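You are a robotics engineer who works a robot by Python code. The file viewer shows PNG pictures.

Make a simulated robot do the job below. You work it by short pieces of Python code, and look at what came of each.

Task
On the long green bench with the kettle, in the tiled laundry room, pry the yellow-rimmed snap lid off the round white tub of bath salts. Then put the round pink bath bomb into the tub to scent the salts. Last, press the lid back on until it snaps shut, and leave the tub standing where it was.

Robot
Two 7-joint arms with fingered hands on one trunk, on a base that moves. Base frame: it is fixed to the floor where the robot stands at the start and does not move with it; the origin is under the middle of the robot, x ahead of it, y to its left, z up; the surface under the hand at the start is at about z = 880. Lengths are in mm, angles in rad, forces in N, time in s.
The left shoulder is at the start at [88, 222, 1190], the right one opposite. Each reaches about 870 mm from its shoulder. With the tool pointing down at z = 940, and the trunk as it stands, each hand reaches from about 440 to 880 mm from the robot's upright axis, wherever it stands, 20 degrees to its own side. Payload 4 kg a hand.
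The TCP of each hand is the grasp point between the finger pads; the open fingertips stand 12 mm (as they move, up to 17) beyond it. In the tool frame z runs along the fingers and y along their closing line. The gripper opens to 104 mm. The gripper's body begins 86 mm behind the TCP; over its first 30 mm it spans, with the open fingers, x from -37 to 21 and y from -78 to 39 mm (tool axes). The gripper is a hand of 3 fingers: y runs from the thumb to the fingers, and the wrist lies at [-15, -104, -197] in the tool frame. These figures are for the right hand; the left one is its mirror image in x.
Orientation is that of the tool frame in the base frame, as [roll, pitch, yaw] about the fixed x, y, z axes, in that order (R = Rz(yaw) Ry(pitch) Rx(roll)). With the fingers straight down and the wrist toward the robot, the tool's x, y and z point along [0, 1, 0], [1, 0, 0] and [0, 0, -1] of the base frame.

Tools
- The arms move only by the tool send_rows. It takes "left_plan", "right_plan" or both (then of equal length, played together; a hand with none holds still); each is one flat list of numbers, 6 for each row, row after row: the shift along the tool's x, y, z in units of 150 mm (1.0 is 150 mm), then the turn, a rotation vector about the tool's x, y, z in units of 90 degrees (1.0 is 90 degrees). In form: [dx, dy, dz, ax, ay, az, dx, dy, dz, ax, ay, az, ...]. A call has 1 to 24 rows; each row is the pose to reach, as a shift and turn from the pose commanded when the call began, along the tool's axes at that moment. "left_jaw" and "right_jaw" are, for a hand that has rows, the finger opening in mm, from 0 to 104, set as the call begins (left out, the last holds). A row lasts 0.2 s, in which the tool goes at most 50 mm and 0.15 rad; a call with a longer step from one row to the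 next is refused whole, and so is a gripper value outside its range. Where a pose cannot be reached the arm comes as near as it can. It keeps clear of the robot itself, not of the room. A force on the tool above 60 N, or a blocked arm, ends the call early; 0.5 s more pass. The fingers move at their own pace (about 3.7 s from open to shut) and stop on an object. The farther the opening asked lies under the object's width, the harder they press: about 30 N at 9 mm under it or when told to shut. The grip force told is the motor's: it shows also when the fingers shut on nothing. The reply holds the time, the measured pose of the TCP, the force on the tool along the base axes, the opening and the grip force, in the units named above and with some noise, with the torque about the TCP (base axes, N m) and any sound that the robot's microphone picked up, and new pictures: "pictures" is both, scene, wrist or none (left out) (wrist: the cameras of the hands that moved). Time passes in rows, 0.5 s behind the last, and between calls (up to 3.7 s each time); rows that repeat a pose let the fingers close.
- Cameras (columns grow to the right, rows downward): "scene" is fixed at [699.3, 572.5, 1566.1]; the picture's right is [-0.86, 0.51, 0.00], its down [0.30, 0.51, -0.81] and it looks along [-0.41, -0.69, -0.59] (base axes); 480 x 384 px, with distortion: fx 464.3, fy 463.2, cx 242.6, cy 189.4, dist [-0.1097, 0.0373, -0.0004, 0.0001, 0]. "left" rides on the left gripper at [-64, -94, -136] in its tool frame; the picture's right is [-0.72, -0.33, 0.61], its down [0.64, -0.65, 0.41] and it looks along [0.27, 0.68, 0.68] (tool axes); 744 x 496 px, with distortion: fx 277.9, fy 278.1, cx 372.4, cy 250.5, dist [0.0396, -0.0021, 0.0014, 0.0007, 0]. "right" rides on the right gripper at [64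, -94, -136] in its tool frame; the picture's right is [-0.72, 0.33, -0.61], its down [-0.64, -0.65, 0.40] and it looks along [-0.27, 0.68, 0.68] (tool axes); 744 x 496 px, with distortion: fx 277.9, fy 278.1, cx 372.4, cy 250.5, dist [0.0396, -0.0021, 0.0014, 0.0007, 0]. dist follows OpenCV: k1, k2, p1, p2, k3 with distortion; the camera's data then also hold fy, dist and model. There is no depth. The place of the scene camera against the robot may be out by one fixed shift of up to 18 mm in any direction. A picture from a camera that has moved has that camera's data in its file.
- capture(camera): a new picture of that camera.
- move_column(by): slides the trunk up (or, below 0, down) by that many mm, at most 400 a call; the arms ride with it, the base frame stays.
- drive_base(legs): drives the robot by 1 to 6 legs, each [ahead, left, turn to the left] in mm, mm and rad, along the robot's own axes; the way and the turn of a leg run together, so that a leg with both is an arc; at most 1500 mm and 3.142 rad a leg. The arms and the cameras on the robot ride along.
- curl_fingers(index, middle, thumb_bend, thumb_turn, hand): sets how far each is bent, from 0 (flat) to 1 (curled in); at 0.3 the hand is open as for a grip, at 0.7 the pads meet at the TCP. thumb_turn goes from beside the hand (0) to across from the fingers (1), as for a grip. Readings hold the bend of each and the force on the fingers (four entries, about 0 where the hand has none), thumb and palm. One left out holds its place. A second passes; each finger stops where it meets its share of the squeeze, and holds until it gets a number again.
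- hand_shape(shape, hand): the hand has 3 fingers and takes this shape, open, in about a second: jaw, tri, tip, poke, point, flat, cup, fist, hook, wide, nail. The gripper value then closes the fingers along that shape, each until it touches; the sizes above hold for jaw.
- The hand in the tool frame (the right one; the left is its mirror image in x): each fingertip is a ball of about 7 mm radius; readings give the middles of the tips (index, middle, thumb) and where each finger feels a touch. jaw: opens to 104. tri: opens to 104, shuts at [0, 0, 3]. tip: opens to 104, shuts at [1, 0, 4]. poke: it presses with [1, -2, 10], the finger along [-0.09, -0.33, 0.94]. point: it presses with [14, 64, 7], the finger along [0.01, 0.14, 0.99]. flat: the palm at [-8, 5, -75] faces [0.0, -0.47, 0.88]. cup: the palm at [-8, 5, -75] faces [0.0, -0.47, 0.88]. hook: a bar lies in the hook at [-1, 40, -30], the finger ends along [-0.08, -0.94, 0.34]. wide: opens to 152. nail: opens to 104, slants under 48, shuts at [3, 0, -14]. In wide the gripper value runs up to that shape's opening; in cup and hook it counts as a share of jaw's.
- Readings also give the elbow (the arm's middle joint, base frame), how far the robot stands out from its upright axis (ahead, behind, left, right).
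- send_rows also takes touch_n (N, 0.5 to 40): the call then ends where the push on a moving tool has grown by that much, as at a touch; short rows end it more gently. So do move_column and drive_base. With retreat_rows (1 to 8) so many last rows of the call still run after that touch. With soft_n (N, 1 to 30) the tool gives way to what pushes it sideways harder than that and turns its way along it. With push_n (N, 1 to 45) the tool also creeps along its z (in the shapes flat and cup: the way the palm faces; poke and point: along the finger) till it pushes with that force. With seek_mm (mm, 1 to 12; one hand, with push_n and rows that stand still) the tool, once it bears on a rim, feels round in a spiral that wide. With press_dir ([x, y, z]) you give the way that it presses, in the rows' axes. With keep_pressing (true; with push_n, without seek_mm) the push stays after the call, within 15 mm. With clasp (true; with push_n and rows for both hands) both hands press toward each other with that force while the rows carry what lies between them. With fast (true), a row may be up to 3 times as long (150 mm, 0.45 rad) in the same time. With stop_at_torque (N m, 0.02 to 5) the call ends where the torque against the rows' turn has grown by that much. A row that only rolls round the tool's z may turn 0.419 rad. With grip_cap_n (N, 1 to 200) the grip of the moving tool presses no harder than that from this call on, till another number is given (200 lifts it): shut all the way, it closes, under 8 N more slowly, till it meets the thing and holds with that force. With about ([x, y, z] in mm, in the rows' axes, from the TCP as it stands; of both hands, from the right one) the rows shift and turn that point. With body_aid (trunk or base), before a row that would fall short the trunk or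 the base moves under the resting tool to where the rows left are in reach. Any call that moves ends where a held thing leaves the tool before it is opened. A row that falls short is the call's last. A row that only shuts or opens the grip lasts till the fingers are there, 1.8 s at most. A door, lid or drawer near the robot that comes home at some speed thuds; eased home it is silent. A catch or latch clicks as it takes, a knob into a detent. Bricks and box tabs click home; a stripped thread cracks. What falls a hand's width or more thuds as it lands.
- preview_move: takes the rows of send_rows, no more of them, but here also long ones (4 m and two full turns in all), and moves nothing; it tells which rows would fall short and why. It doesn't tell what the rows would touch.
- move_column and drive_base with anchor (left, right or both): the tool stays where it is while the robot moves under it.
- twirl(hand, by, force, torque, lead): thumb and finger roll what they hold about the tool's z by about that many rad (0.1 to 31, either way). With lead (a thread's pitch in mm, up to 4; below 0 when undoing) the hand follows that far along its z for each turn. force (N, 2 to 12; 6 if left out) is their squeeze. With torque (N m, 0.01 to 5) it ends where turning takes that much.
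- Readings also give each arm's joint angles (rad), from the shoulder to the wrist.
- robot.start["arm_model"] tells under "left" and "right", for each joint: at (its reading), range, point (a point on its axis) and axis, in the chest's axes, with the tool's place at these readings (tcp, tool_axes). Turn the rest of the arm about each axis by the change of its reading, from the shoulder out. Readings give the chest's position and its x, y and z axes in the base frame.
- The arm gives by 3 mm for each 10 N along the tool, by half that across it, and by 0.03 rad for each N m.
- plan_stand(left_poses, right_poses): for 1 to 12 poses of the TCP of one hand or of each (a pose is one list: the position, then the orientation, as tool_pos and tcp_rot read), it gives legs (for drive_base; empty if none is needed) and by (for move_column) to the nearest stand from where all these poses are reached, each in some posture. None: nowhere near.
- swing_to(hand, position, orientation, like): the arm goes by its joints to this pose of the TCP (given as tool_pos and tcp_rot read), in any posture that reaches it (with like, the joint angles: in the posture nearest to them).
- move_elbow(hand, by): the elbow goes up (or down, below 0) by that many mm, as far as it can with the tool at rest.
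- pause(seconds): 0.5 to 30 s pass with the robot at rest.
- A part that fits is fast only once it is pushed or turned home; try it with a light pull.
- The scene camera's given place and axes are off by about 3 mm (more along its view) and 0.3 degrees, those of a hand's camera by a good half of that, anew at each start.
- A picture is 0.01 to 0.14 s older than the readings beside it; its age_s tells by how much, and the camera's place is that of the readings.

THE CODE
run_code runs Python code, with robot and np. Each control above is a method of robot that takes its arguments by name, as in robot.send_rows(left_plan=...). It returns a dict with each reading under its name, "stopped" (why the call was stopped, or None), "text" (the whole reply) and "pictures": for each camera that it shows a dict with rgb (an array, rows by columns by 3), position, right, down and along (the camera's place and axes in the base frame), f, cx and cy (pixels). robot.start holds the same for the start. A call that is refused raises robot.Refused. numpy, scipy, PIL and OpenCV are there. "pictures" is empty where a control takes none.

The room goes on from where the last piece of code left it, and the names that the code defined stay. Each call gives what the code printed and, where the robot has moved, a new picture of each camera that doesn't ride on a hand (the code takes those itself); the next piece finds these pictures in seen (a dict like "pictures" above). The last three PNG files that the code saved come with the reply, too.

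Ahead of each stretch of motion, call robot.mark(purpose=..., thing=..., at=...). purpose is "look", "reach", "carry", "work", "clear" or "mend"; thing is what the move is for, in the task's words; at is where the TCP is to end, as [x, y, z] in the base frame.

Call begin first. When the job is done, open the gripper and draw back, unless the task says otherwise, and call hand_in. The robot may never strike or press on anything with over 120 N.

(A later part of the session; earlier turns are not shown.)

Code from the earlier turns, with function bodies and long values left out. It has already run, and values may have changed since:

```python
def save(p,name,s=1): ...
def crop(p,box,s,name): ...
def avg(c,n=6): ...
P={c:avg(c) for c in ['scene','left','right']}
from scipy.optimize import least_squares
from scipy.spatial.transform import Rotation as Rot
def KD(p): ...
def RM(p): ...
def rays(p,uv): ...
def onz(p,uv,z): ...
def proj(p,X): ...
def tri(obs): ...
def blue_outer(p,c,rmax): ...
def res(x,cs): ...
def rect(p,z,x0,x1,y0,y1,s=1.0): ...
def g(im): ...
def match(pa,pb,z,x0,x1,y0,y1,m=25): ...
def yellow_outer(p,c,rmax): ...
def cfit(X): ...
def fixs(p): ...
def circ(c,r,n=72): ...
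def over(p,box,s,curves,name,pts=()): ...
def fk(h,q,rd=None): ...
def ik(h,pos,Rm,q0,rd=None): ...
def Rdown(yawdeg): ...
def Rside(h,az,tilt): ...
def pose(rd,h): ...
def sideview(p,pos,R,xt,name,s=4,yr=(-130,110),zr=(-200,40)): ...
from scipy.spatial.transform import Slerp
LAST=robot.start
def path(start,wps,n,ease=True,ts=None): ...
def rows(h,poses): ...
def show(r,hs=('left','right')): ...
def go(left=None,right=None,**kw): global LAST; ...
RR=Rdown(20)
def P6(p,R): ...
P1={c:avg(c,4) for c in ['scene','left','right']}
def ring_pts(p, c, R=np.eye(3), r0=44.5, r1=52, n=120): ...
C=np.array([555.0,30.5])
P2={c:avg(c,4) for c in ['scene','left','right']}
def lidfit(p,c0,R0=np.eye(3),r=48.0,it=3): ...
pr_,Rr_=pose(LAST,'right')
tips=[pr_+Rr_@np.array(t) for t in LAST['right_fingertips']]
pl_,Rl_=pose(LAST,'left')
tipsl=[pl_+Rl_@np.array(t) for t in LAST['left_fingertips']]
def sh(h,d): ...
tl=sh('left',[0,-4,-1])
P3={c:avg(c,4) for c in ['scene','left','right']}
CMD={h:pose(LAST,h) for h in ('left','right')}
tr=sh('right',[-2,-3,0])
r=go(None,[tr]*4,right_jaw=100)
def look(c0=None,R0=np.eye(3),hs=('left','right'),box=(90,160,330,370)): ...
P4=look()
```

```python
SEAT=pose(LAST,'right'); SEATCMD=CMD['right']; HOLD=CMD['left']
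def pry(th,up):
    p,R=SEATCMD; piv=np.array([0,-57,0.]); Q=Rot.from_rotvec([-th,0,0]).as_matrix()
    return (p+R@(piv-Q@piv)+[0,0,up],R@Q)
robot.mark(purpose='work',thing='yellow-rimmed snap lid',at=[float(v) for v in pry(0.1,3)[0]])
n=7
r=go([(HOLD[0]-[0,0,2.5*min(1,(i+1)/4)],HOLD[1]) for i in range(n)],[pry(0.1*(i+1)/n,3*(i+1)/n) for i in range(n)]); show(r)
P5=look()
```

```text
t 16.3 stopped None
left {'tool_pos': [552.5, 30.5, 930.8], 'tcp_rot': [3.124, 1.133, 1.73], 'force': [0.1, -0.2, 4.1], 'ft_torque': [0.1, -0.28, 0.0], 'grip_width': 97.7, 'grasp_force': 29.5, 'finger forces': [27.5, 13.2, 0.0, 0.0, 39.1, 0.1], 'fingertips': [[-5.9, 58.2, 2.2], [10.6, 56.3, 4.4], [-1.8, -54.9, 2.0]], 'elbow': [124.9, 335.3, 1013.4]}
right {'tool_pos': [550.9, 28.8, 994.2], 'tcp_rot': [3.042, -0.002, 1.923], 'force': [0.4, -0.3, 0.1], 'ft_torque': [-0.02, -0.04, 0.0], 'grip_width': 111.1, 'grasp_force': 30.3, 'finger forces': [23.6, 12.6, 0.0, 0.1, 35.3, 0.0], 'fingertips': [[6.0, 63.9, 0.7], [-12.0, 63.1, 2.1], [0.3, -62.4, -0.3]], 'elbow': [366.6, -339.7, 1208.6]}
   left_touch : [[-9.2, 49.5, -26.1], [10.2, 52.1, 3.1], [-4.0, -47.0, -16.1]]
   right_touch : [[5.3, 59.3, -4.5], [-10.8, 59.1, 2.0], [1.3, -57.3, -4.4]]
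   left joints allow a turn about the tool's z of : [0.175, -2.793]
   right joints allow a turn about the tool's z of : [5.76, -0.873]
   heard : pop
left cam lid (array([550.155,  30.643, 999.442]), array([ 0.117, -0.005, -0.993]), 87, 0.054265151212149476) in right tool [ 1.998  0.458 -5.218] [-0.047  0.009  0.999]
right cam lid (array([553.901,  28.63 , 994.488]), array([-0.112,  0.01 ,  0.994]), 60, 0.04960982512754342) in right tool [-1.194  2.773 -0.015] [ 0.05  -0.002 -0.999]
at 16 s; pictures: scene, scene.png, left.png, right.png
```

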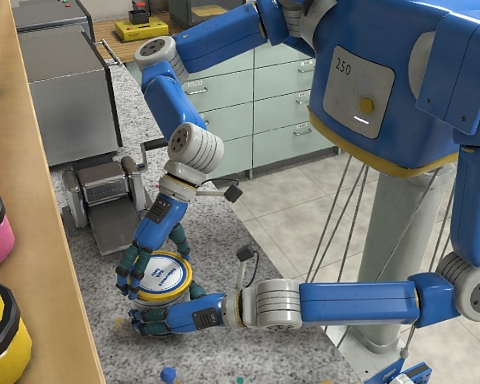

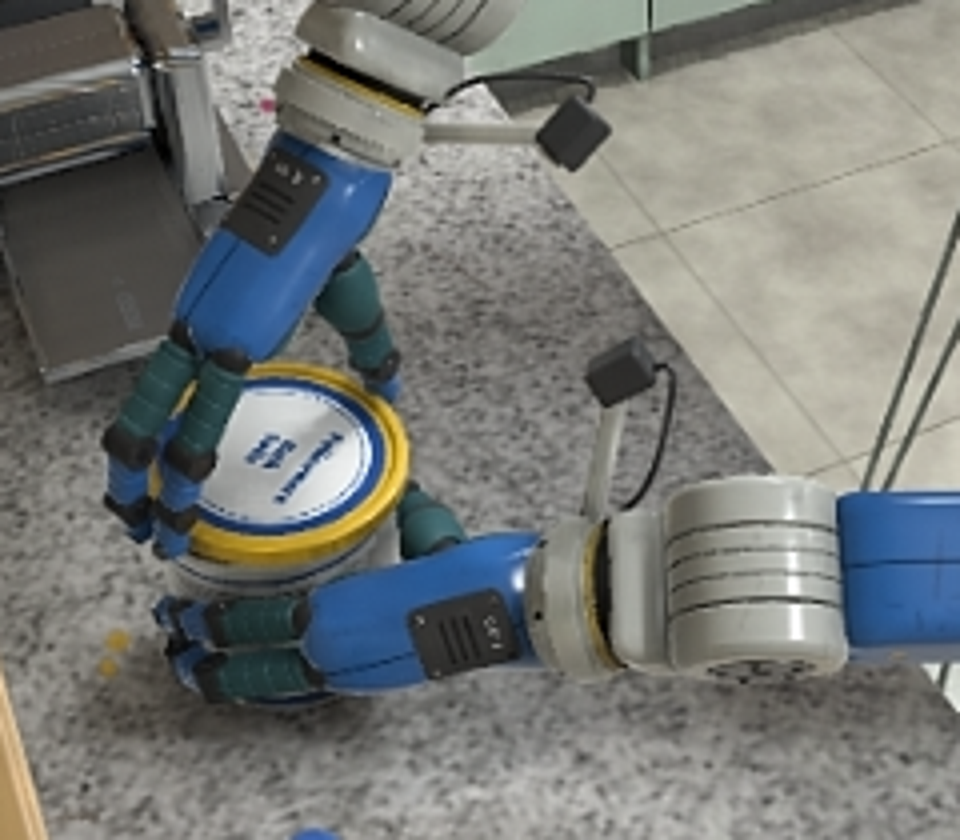

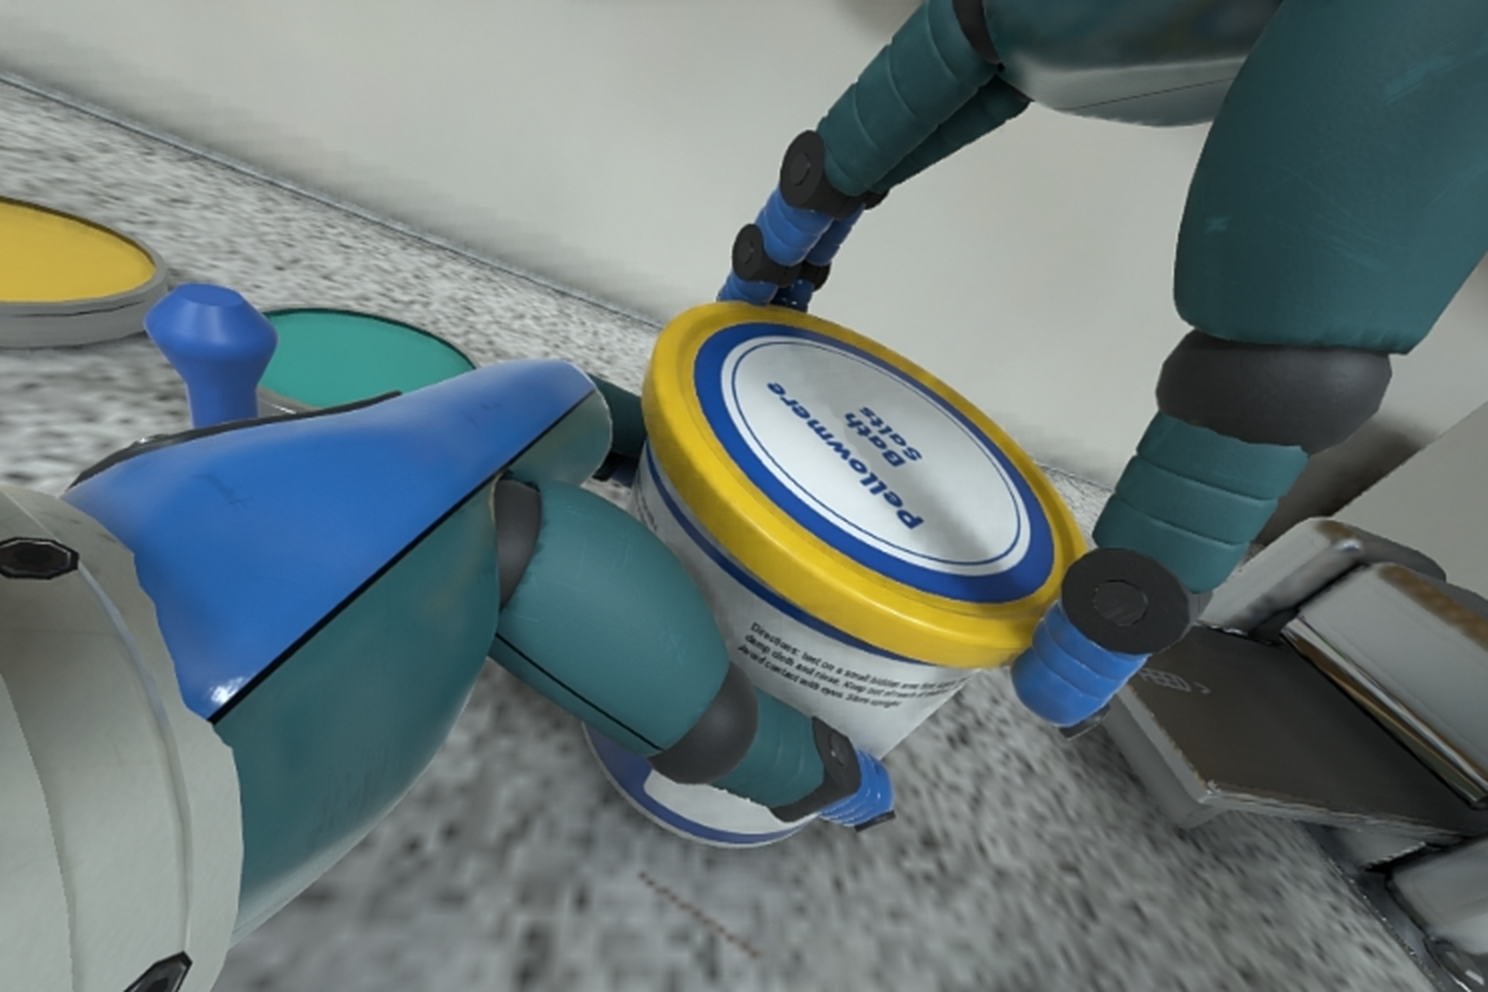

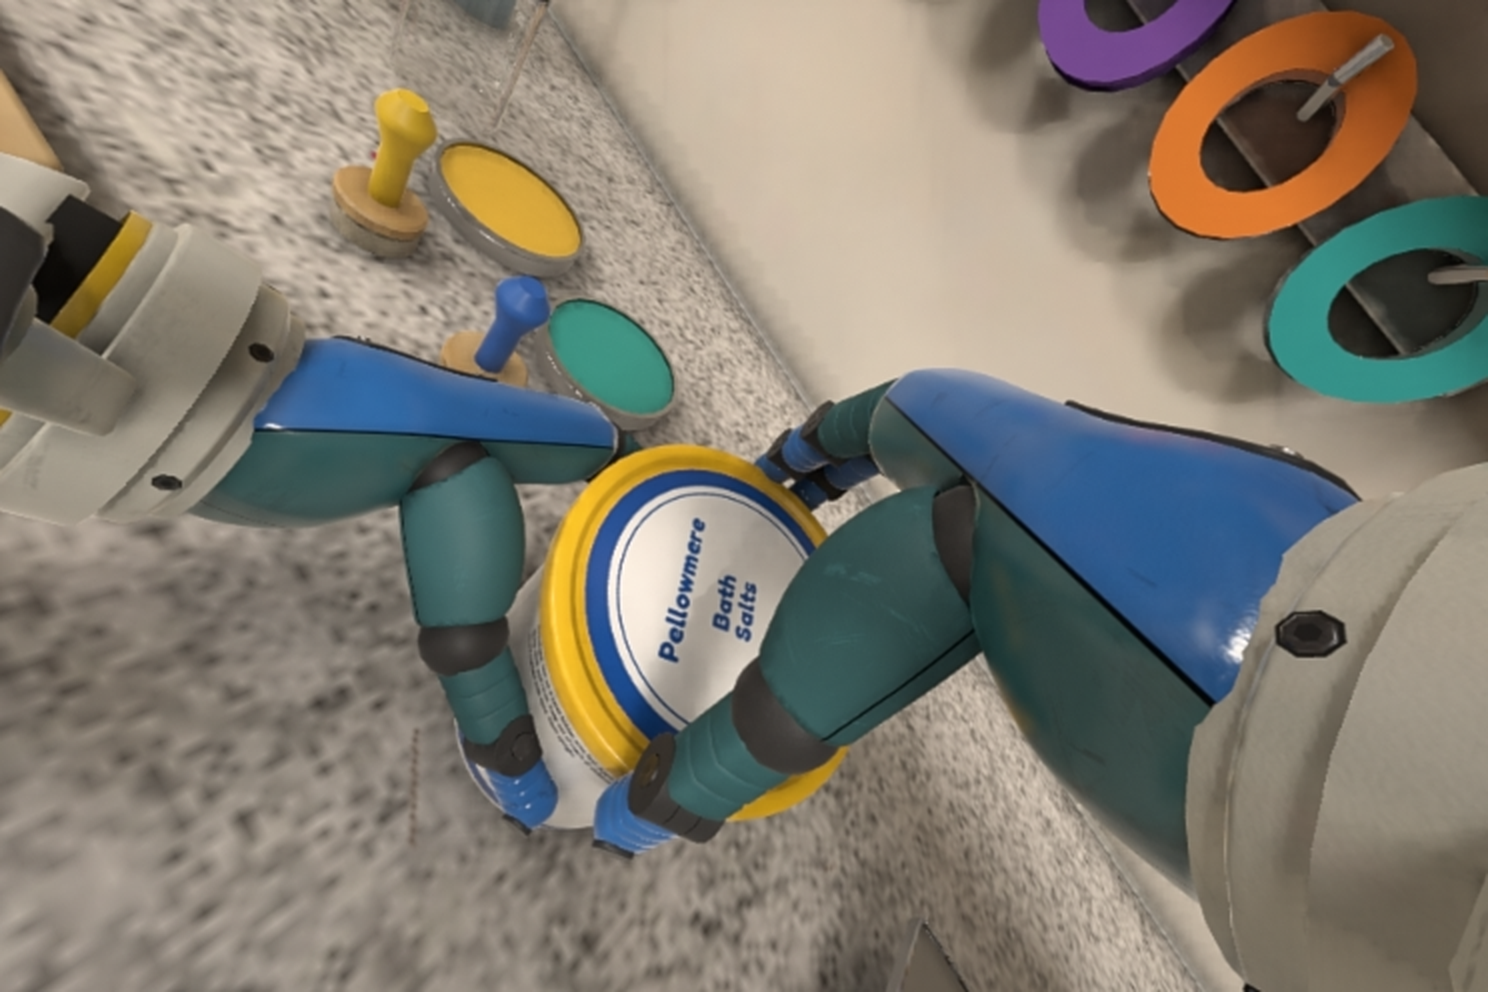

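```python
PARK=np.array([470,-130,1060.])
robot.mark(purpose='carry',thing='yellow-rimmed snap lid',at=[float(v) for v in PARK])
p0,R0=CMD['right']
pr=path(CMD['right'],[(p0+[-1,0,20],R0),(p0+[-22,-40,60],Slerp([0,1],Rot.from_matrix([R0,RR]))(0.5).as_matrix()),(PARK,RR)],10,ts=[0,0.25,0.55,1])
r=go(None,pr); show(r)
P6=look(hs=('right',))
```

```text
t 18.3 stopped stopped in row 6 (right hand): the held thing left the tool; the commanded pose is now the measured one
left {'tool_pos': [552.3, 30.4, 930.7], 'tcp_rot': [3.126, 1.128, 1.731], 'force': [-0.8, -0.4, 2.6], 'ft_torque': [0.06, -0.09, 0.0], 'grip_width': 98.3, 'grasp_force': 29.7, 'finger forces': [27.5, 14.0, 0.1, 0.0, 39.9, 0.1], 'fingertips': [[-5.9, 58.2, 2.2], [9.7, 56.7, 3.1], [-0.8, -54.6, 1.8]], 'elbow': [125.3, 334.0, 1012.0]}
right {'tool_pos': [528.3, -15.2, 1052.6], 'tcp_rot': [3.091, -0.002, 1.926], 'force': [0.0, 0.2, 0.0], 'ft_torque': [0.01, -0.01, 0.02], 'grip_width': 93.9, 'grasp_force': 0.1, 'finger forces': [0.0, 0.0, 0.0, 0.1, 0.0, 0.0], 'fingertips': [[6.6, 56.1, 2.7], [-11.8, 56.7, 3.5], [0.0, -57.3, 1.5]], 'elbow': [355.4, -383.8, 1246.1]}
   left_touch : [[-8.7, 48.7, -26.5], [10.3, 53.3, 4.0], [-2.5, -47.0, -17.1]]
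   right joints allow a turn about the tool's z of : [5.236, -0.698]
   stopped in row 6 (right hand) : the held thing left the tool; the commanded pose is now the measured one
right cam lid (array([514.775,  14.8  , 984.708]), array([-0.864,  0.178,  0.471]), 5, 4.476419235288631e-13) in right tool [32.695 -5.681 67.757] [ 0.469 -0.723 -0.507]
at 19 s; pictures: scene, scene.png, left.png, right.png
```

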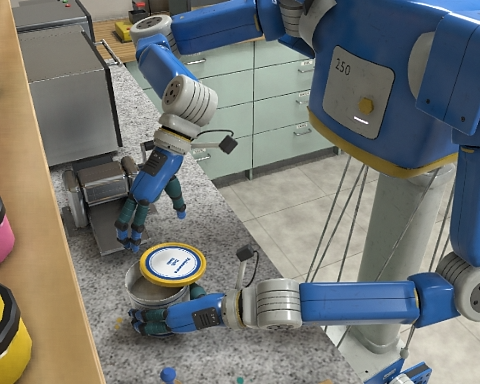

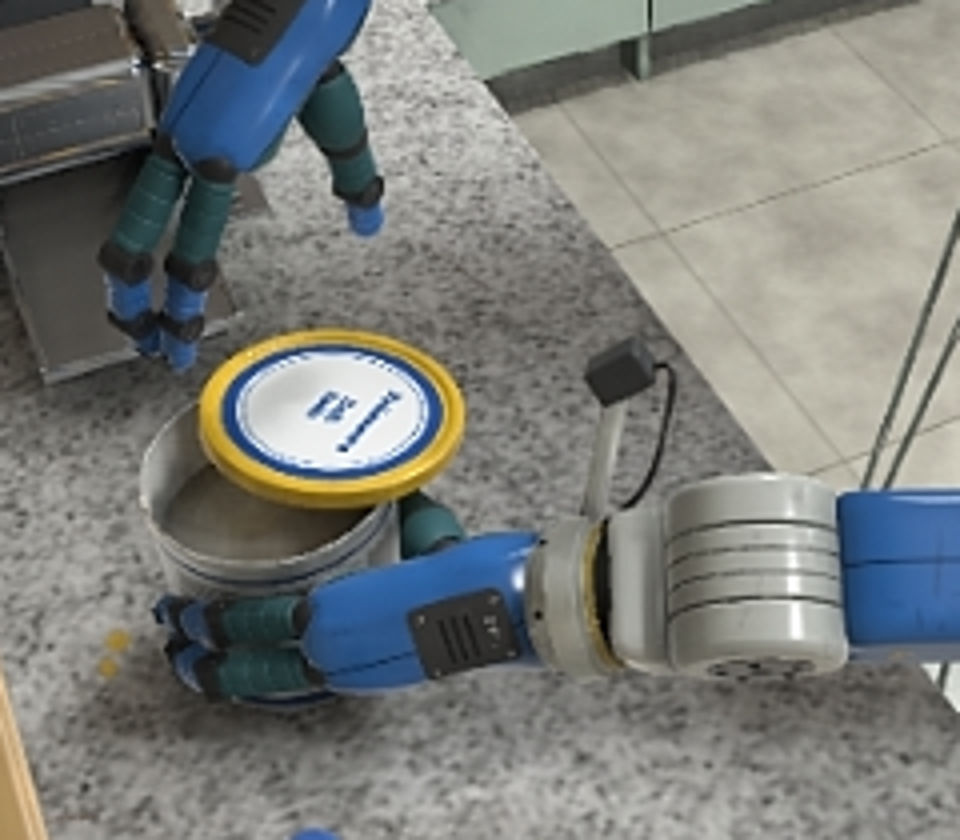

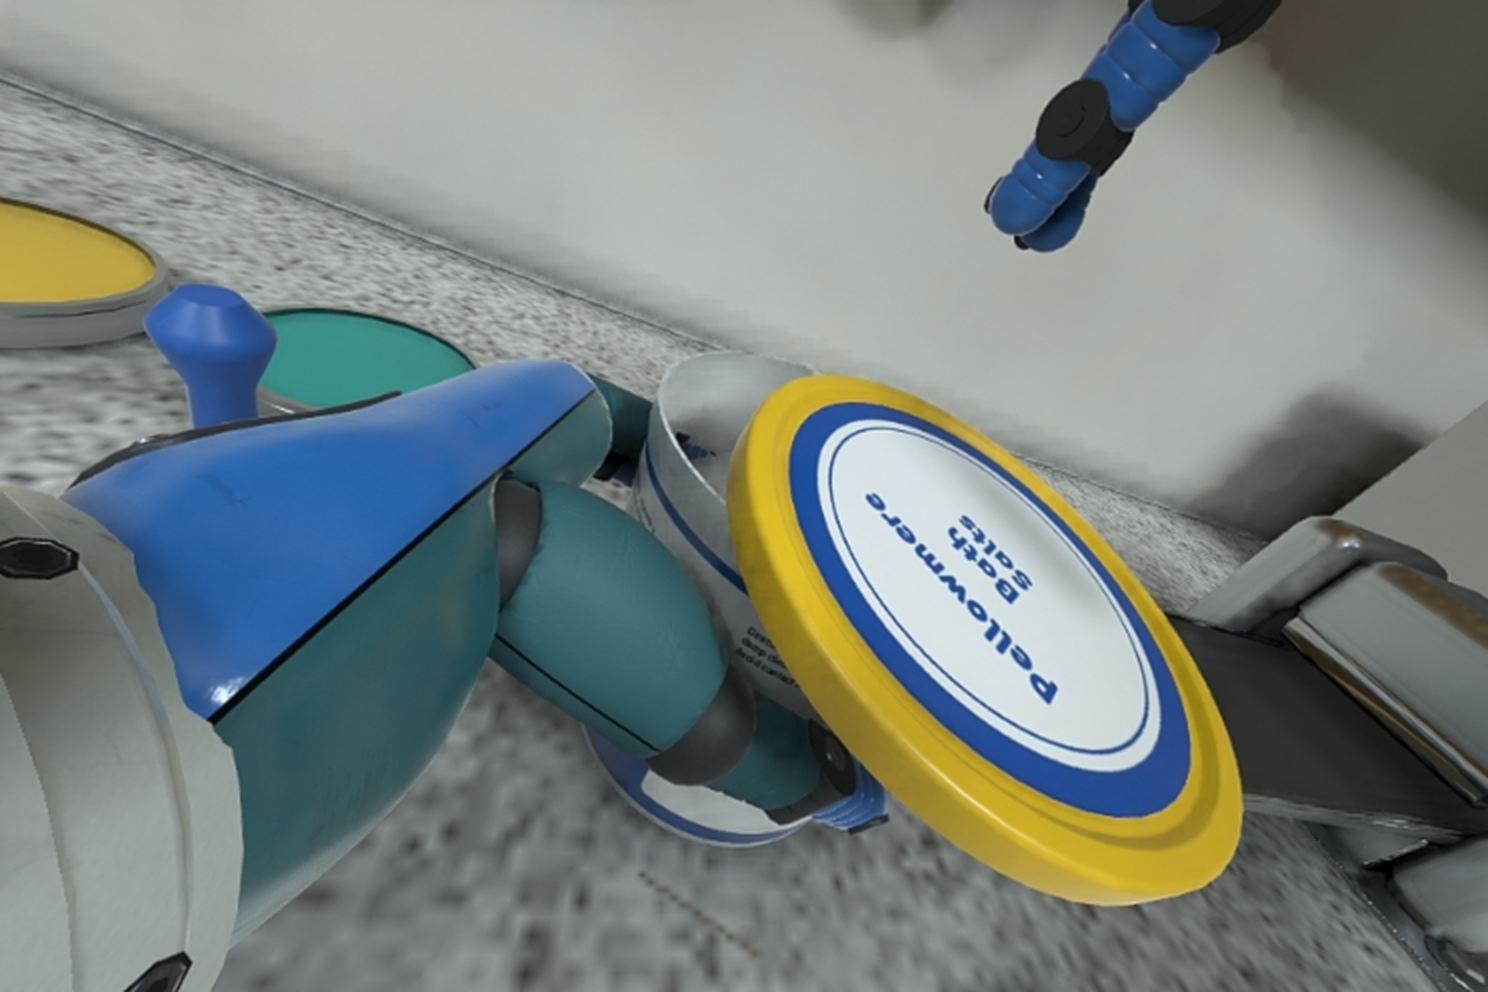

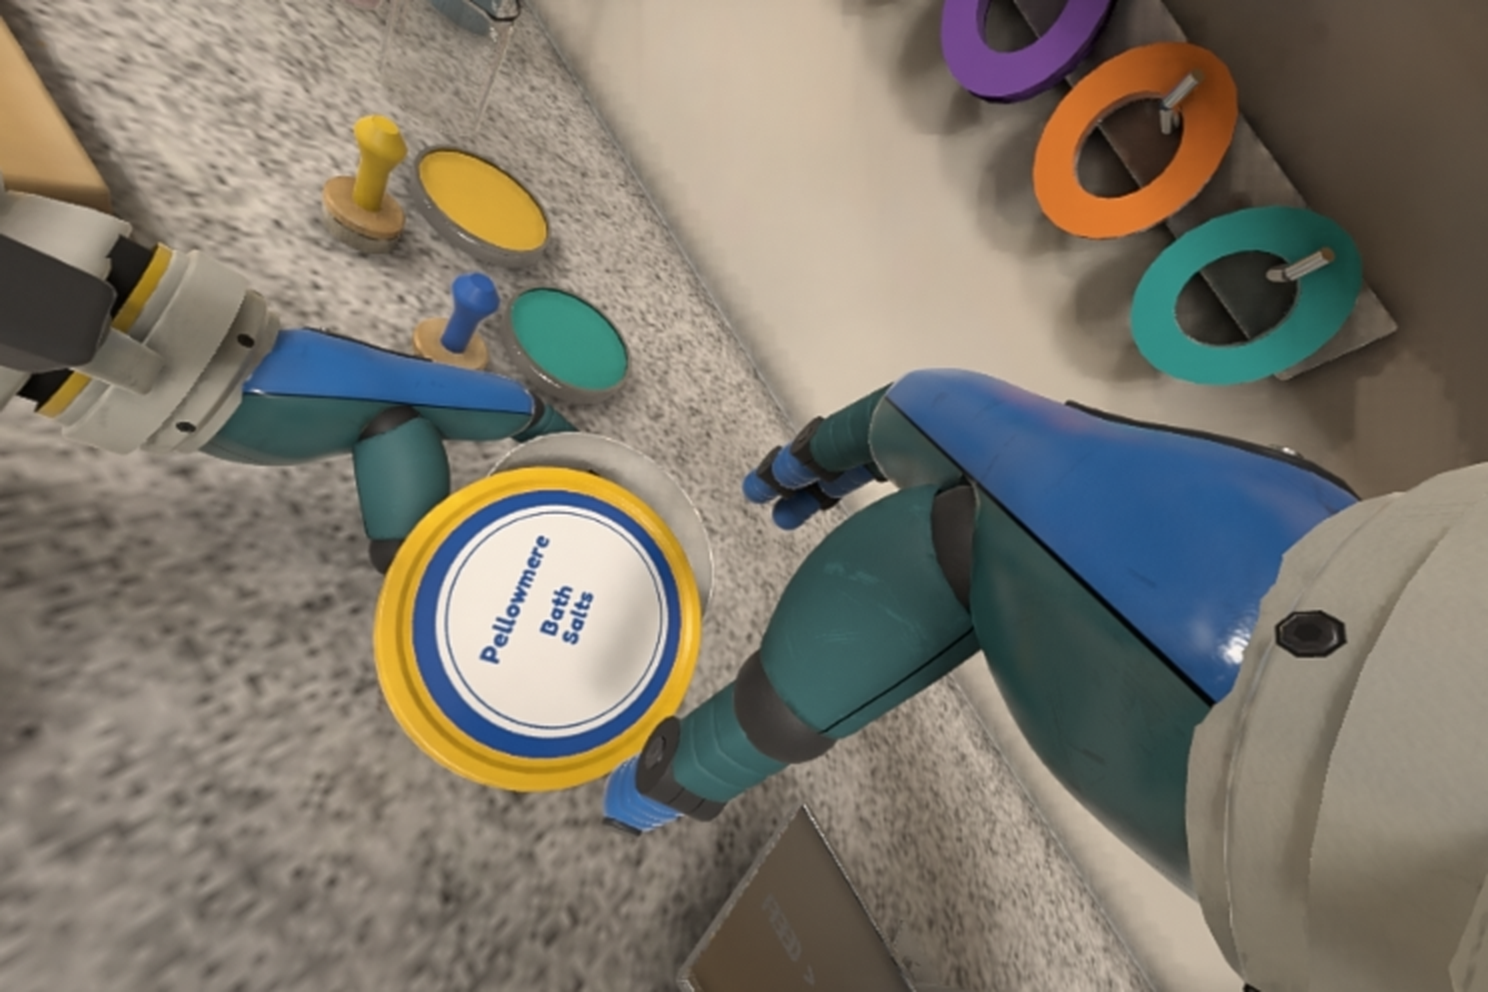

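```python
print(LAST['text'][-900:])
P6={c:avg(c,4) for c in ['scene','left','right']}
c0=tri([(P6['left'],(487,283)),(P6['right'],(277,308))]); print(c0)
def lidfit2(p,uvc,rmax,c0):
    e=blue_outer(p,uvc,rmax); d=rays(p,e); o=p['position']; out=[]
    for n0 in ([0,0],[0.2,-0.2]):
        def f(x):
            n=Rot.from_rotvec([x[3],x[4],0]).apply([0,0,1]); X=o+d*(((x[:3]-o)@n)/(d@n))[:,None]
            return np.linalg.norm(X-x[:3],axis=1)-48
        s=least_squares(f,[*c0,*n0],loss='soft_l1',f_scale=0.3); out.append(s.x)
    x=out[-1]; return lidfit(p,x[:3],Rot.from_rotvec([x[3],x[4],0]).as_matrix())
fl=lidfit2(P6['left'],(487,283),200,c0[0]); fr=lidfit2(P6['right'],(277,308),100,c0[0]); print(fl,fr,sep='\n')
def lfix(p): q=dict(p); q['position']=p['position']-np.array([-2,2.5,5.5]); return q
sideview(lfix(P4['left']),*SEAT,0,'a.png',s=6,yr=(-90,90),zr=(-100,30))
sideview(P4['right'],*SEAT,0,'b.png',s=6,yr=(-90,90),zr=(-100,30))
crop(P6['scene'],(110,170,230,340),7,'c.png')
```

```text
12.0]
right_tool_pos: [528.3, -15.2, 1052.6]
right_tcp_rot: [3.091, -0.002, 1.926]
right_force: [0.0, 0.2, 0.0]
right_ft_torque: [0.01, -0.01, 0.02]
right_grip_width: 93.9
right_grasp_force: 0.1
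right_shape: wide
right_bend: [0.33, 0.32, 0.35, 0.98]
right_finger forces: [0.0, 0.0, 0.0, 0.1, 0.0, 0.0]
right_fingertips: [[6.6, 56.1, 2.7], [-11.8, 56.7, 3.5], [0.0, -57.3, 1.5]]
right_joint angles: [1.112, 0.81, -1.175, 2.077, -2.452, 1.29, -1.963]
right_elbow: [355.4, -383.8, 1246.1]
right joints allow a turn about the tool's z of: [5.236, -0.698]
trunk travel left (down, up): [-724.0, 216.0]
robot x, y, heading: [2.3, -3.1, 0.009]
stands out: [623.0, 305.0, 408.0, 446.0]
chest position: [2.9, -0.4, 1308.1]
chest axes: [[1.0, -0.0001, -0.002], [0.0001, 1.0, 0.0001], [0.002, -0.0001, 1.0]]
stopped in row 6 (right hand): the held thing left the tool; the commanded pose is now the measured one
(array([514.826,  15.513, 991.273]), [1.641467477685942, 1.6414674776861176])
(array([515.883,  15.375, 994.864]), array([-0.155, -0.06 ,  0.986]), 120, 0.05011431270994393)
(array([517.999,  13.947, 989.982]), array([-0.156, -0.062,  0.986]), 120, 0.05026684788571245)
at 22 s; pictures: a.png, b.png, c.png
```

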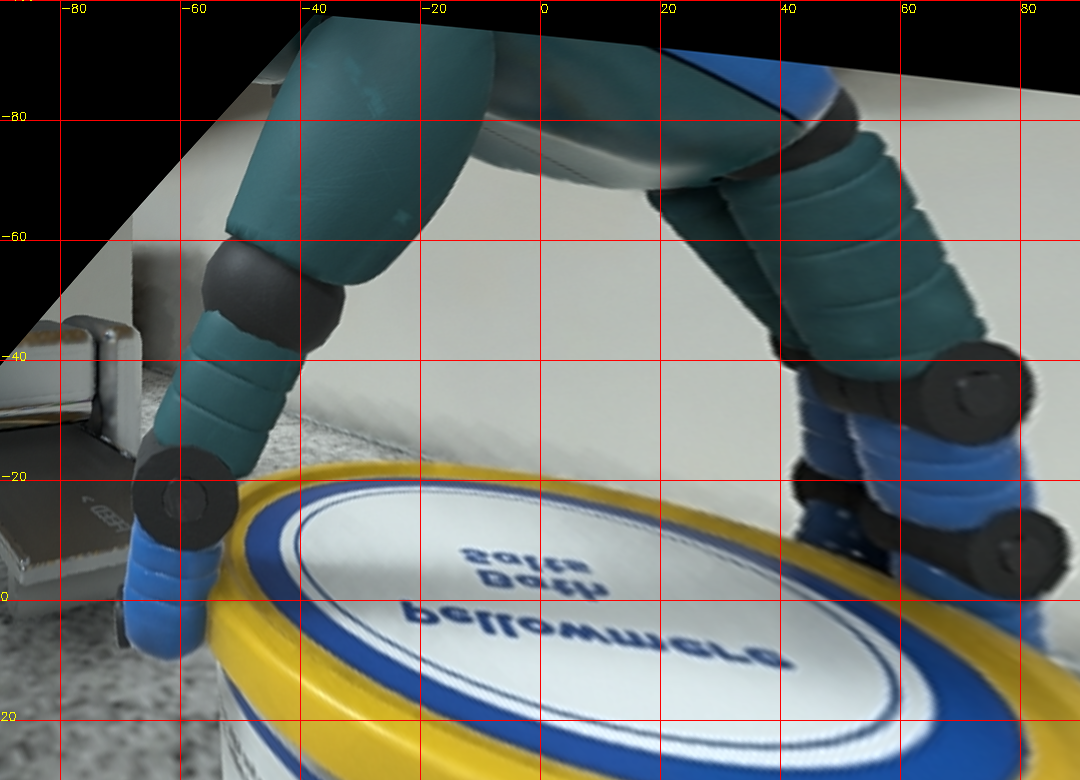

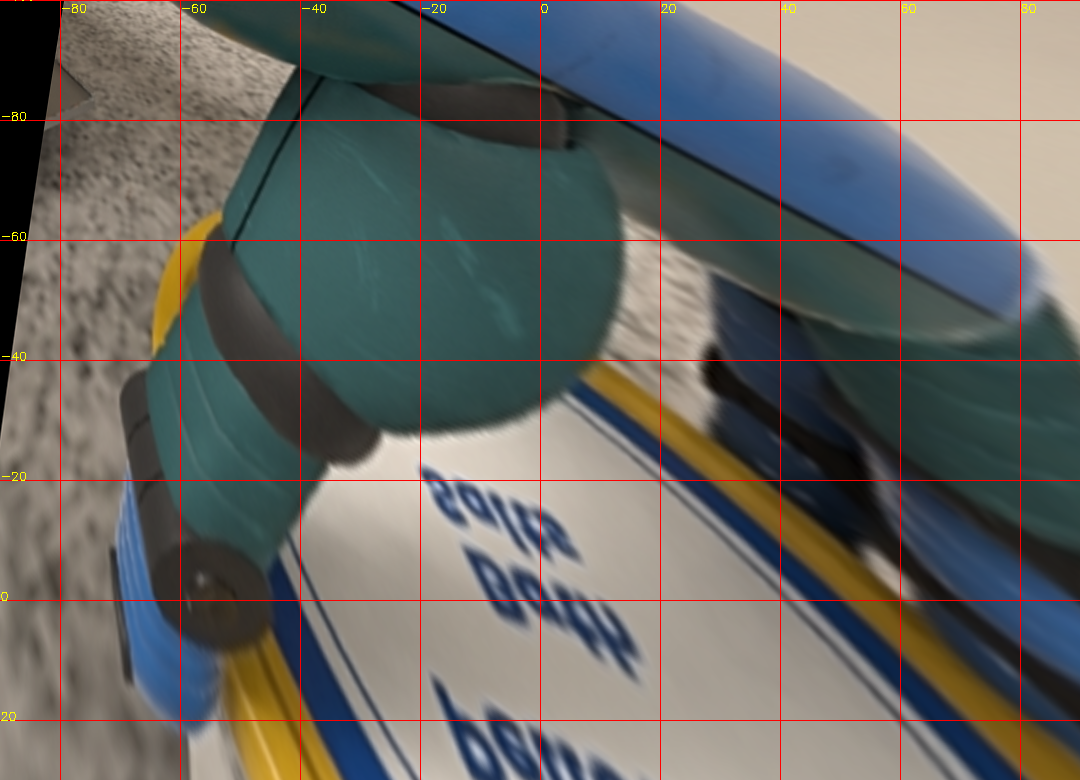

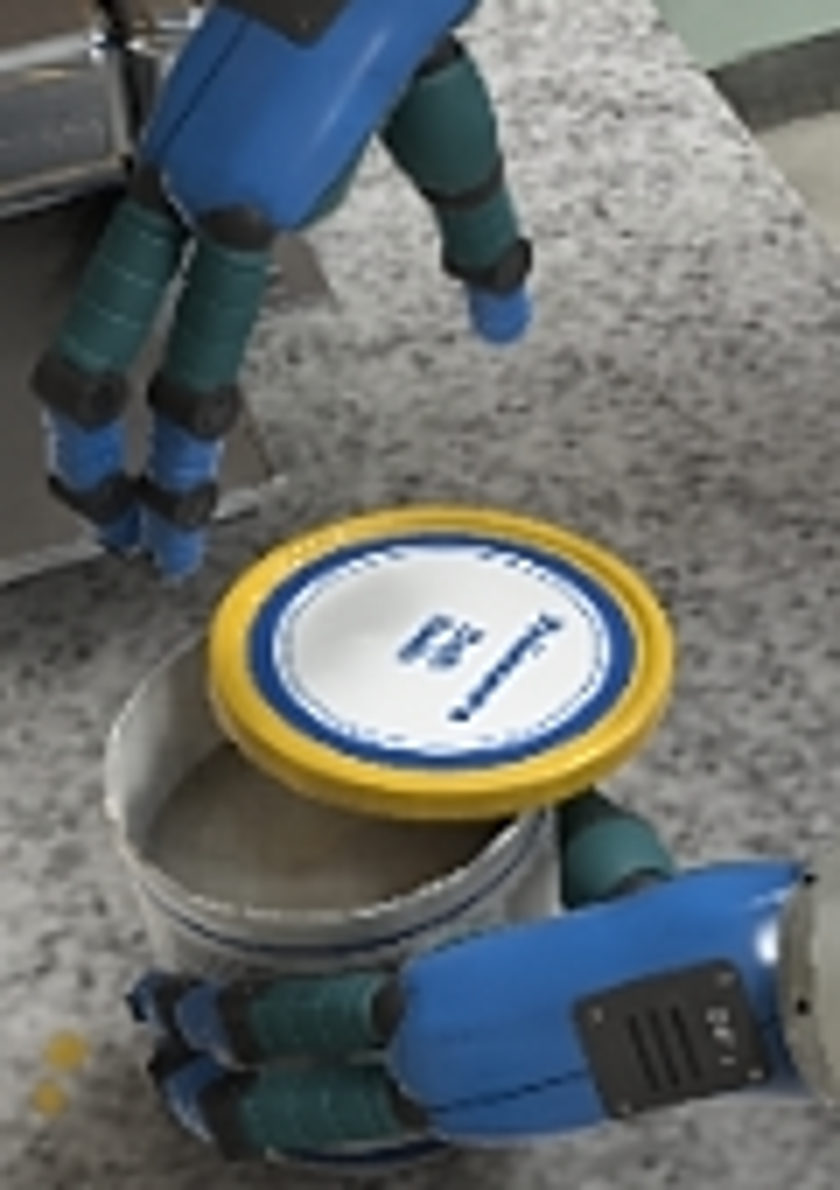

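```python
def hand_for_lid(c,n,yaw,ct,nt):
    # tool pose that has the lid (centre c, normal n) at ct, nt in the tool frame
    R=Rdown(yaw); nt=np.array(nt,float); nt/=np.linalg.norm(nt); a=R@nt; v=np.cross(a,n)
    R=Rot.from_rotvec(v/max(np.linalg.norm(v),1e-9)*np.arccos(np.clip(a@n,-1,1))).as_matrix()@R
    return (np.array(c)-R@np.array(ct,float),R)
G2=hand_for_lid(fr[0],fr[1],21,[-1.3,0,-8.5],[0,0.026,-1]); print(G2)
robot.mark(purpose='mend',thing='yellow-rimmed snap lid',at=[float(v) for v in G2[0]])
pr=path(CMD['right'],[(G2[0]-35*G2[1][:,2],G2[1]),G2],9,ts=[0,0.55,1])
r=go(None,pr,right_jaw=132); show(r,['right'])
Rl=Rot.align_vectors([fr[1]],[[0,0,1]])[0].as_matrix()
P7=look(fr[0],Rl)
```

```text
(array([519.062,  15.768, 981.646]), array([[-0.359,  0.916,  0.18 ],
       [ 0.934,  0.351,  0.072],
       [ 0.002,  0.194, -0.981]]))
t 25.4 stopped None
right {'tool_pos': [519.3, 13.7, 980.6], 'tcp_rot': [2.949, -0.003, 1.939], 'force': [-0.1, -0.3, -0.5], 'ft_torque': [-0.03, 0.0, -0.01], 'grip_width': 131.1, 'grasp_force': 0.1, 'finger forces': [0.1, 0.1, 0.1, 0.2, 0.0, 0.0], 'fingertips': [[5.8, 73.1, -6.7], [-10.6, 72.6, -4.8], [0.3, -72.6, -7.0]], 'elbow': [343.5, -365.1, 1187.2]}
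   left_touch : [[-9.0, 47.6, -23.8], [9.9, 51.8, 5.3], [-2.5, -48.8, -17.4]]
   right joints allow a turn about the tool's z of : [5.76, -1.047]
left cam lid (array([514.395,  15.547, 994.886]), array([-0.156, -0.061,  0.986]), 94, 0.05672432800069771) in right tool [  3.531  -1.107 -14.76 ] [ 0.003  0.024 -1.   ]
right cam lid (array([518.37 ,  13.491, 990.873]), array([-0.152, -0.055,  0.987]), 67, 0.046124401946343596) in right tool [  0.171   1.041 -10.263] [ 0.006  0.03  -1.   ]
at 25 s; pictures: scene, scene.png, left.png, right.png
```

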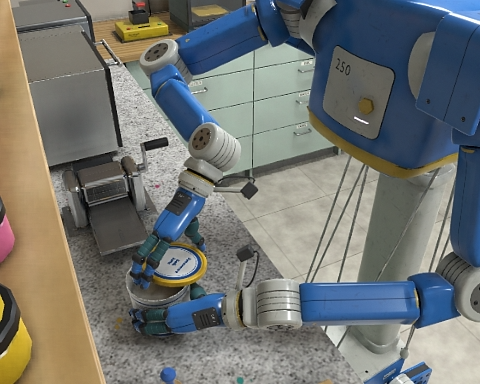

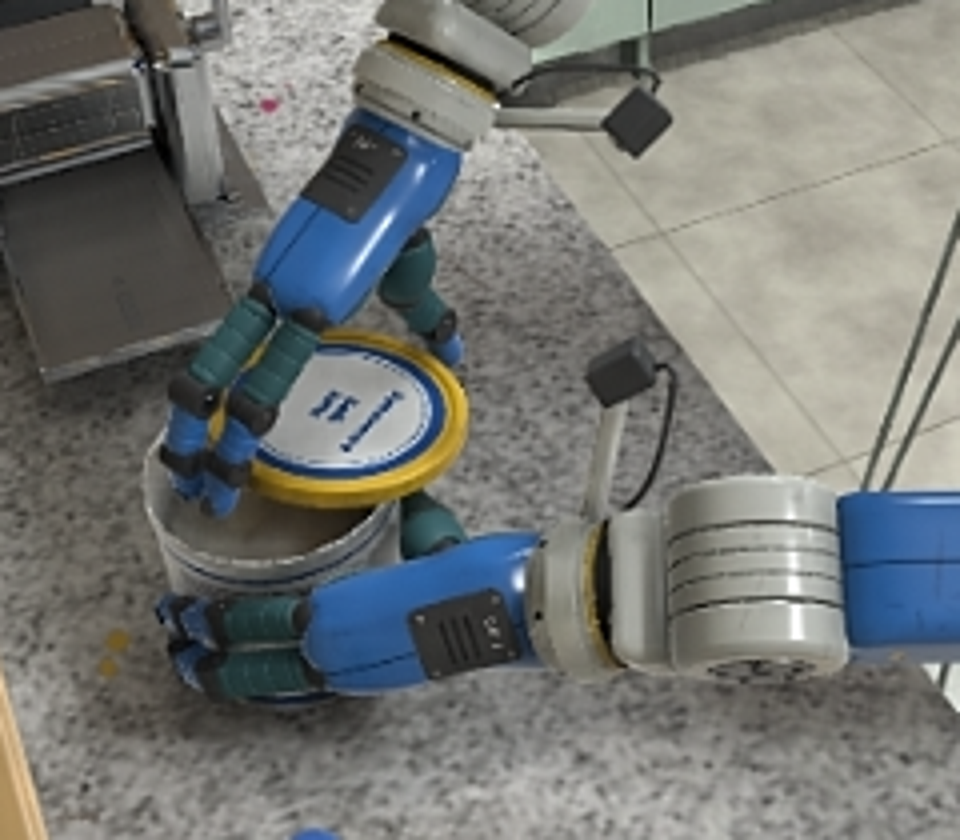

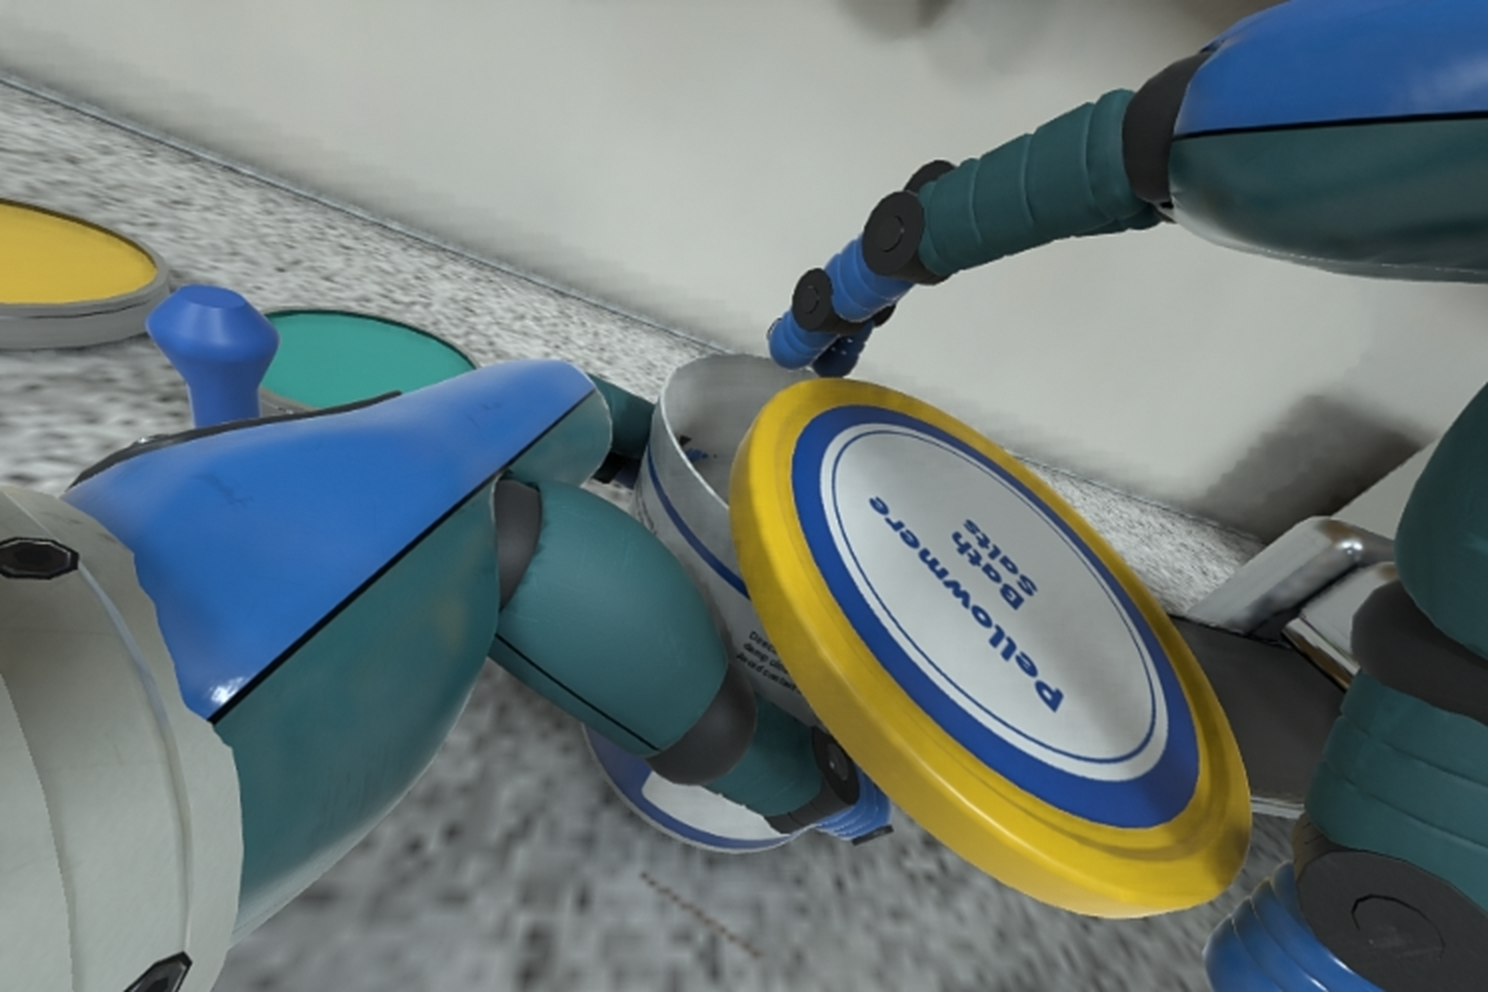

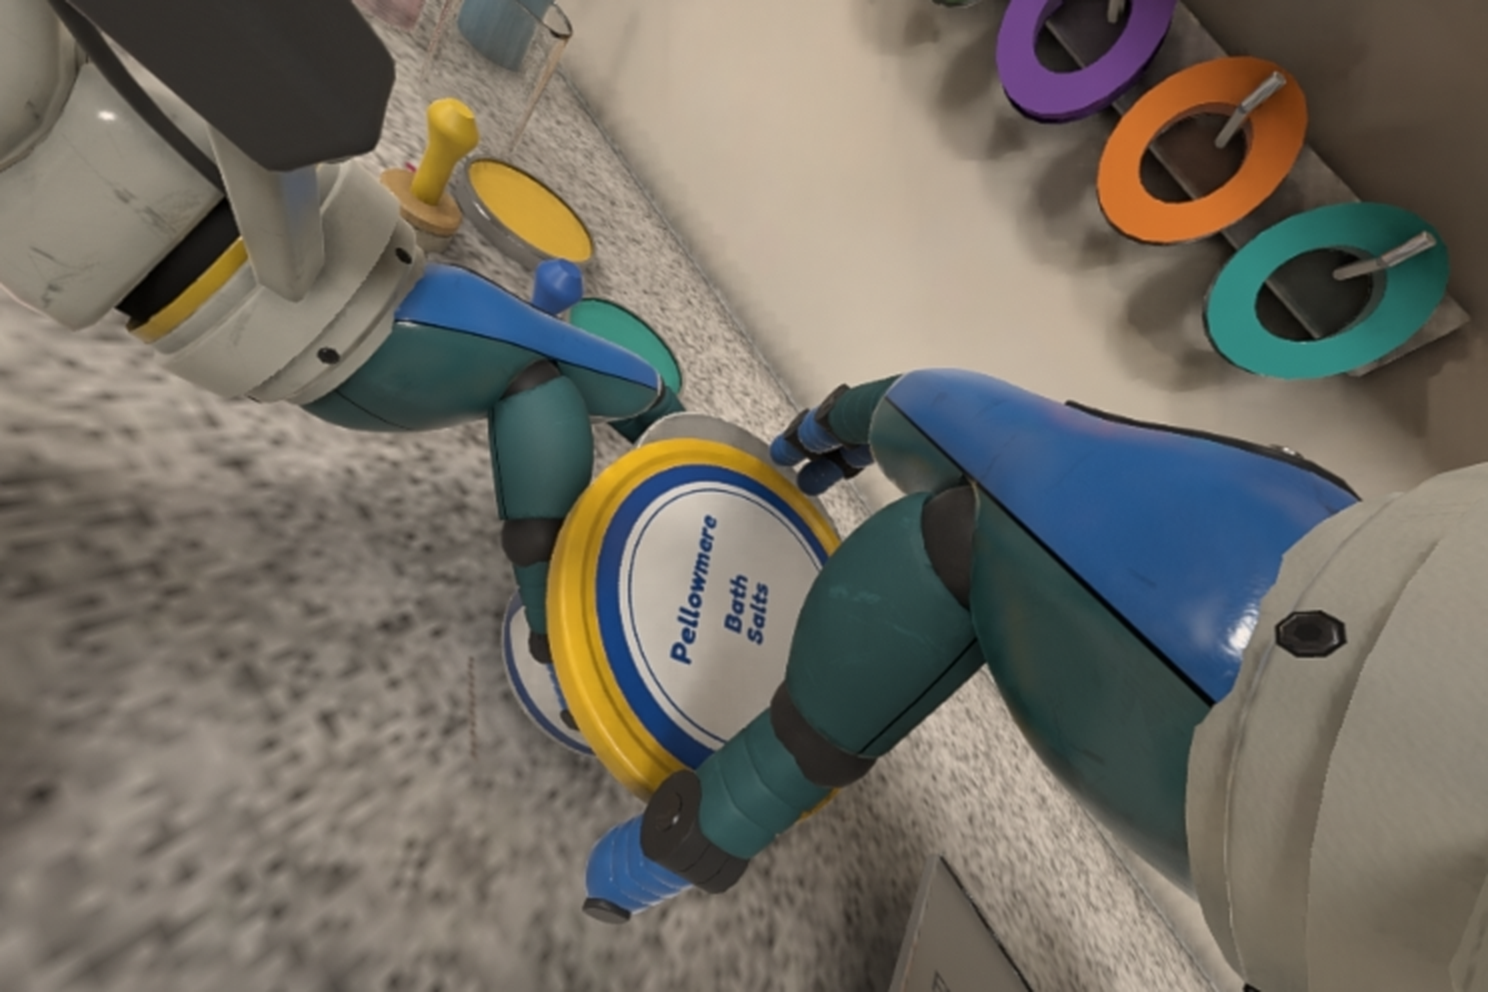

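```python
CMD['right']=pose(LAST,'right')
tr=sh('right',[1,0,-0.5])
r=go(None,[tr]*5,right_jaw=100,grip_cap_n=12); show(r)
P8=look(fr[0],Rl)
```

```text
t 27.0 stopped None
left {'tool_pos': [552.0, 30.5, 930.2], 'tcp_rot': [3.125, 1.13, 1.731], 'force': [-0.5, 0.3, 2.1], 'ft_torque': [0.02, -0.12, 0.0], 'grip_width': 97.8, 'grasp_force': 28.3, 'finger forces': [16.8, 7.9, 0.1, 0.1, 23.8, 0.0], 'fingertips': [[-6.4, 57.1, 2.7], [10.7, 55.5, 4.9], [-0.5, -57.4, 1.5]], 'elbow': [125.3, 334.0, 1012.0]}
right {'tool_pos': [518.3, 17.7, 985.0], 'tcp_rot': [2.948, -0.005, 1.939], 'force': [-0.7, -1.0, 2.9], 'ft_torque': [0.04, -0.06, -0.01], 'grip_width': 116.9, 'grasp_force': 11.8, 'finger forces': [11.3, 0.0, 0.0, 0.1, 12.6, 0.0], 'fingertips': [[6.2, 63.3, 1.4], [-10.2, 63.4, -0.5], [-0.1, -67.2, -2.6]], 'elbow': [342.1, -366.3, 1188.8]}
   left_mean force : [0.26, 0.58, 1.63]
   left_touch : [[-9.4, 47.9, -23.7], [10.0, 50.6, 6.3], [-3.0, -49.0, -17.0]]
   right_mean force : [0.36, -0.38, 2.24]
   right_touch : [[6.3, 55.4, -6.1], None, [0.8, -60.4, -11.4]]
   right joints allow a turn about the tool's z of : [5.76, -1.047]
left cam lid (array([512.303,  17.178, 995.923]), array([-0.111, -0.036,  0.993]), 65, 0.04938797766476455) in right tool [  1.726  -3.575 -11.823] [ 0.011  0.077 -0.997]
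right cam lid (array([516.001,  14.529, 991.835]), array([-0.108, -0.034,  0.994]), 55, 0.04919230283950071) in right tool [-2.097 -1.908 -7.35 ] [ 0.012  0.08  -0.997]
at 27 s; pictures: scene, scene.png, left.png, right.png
```

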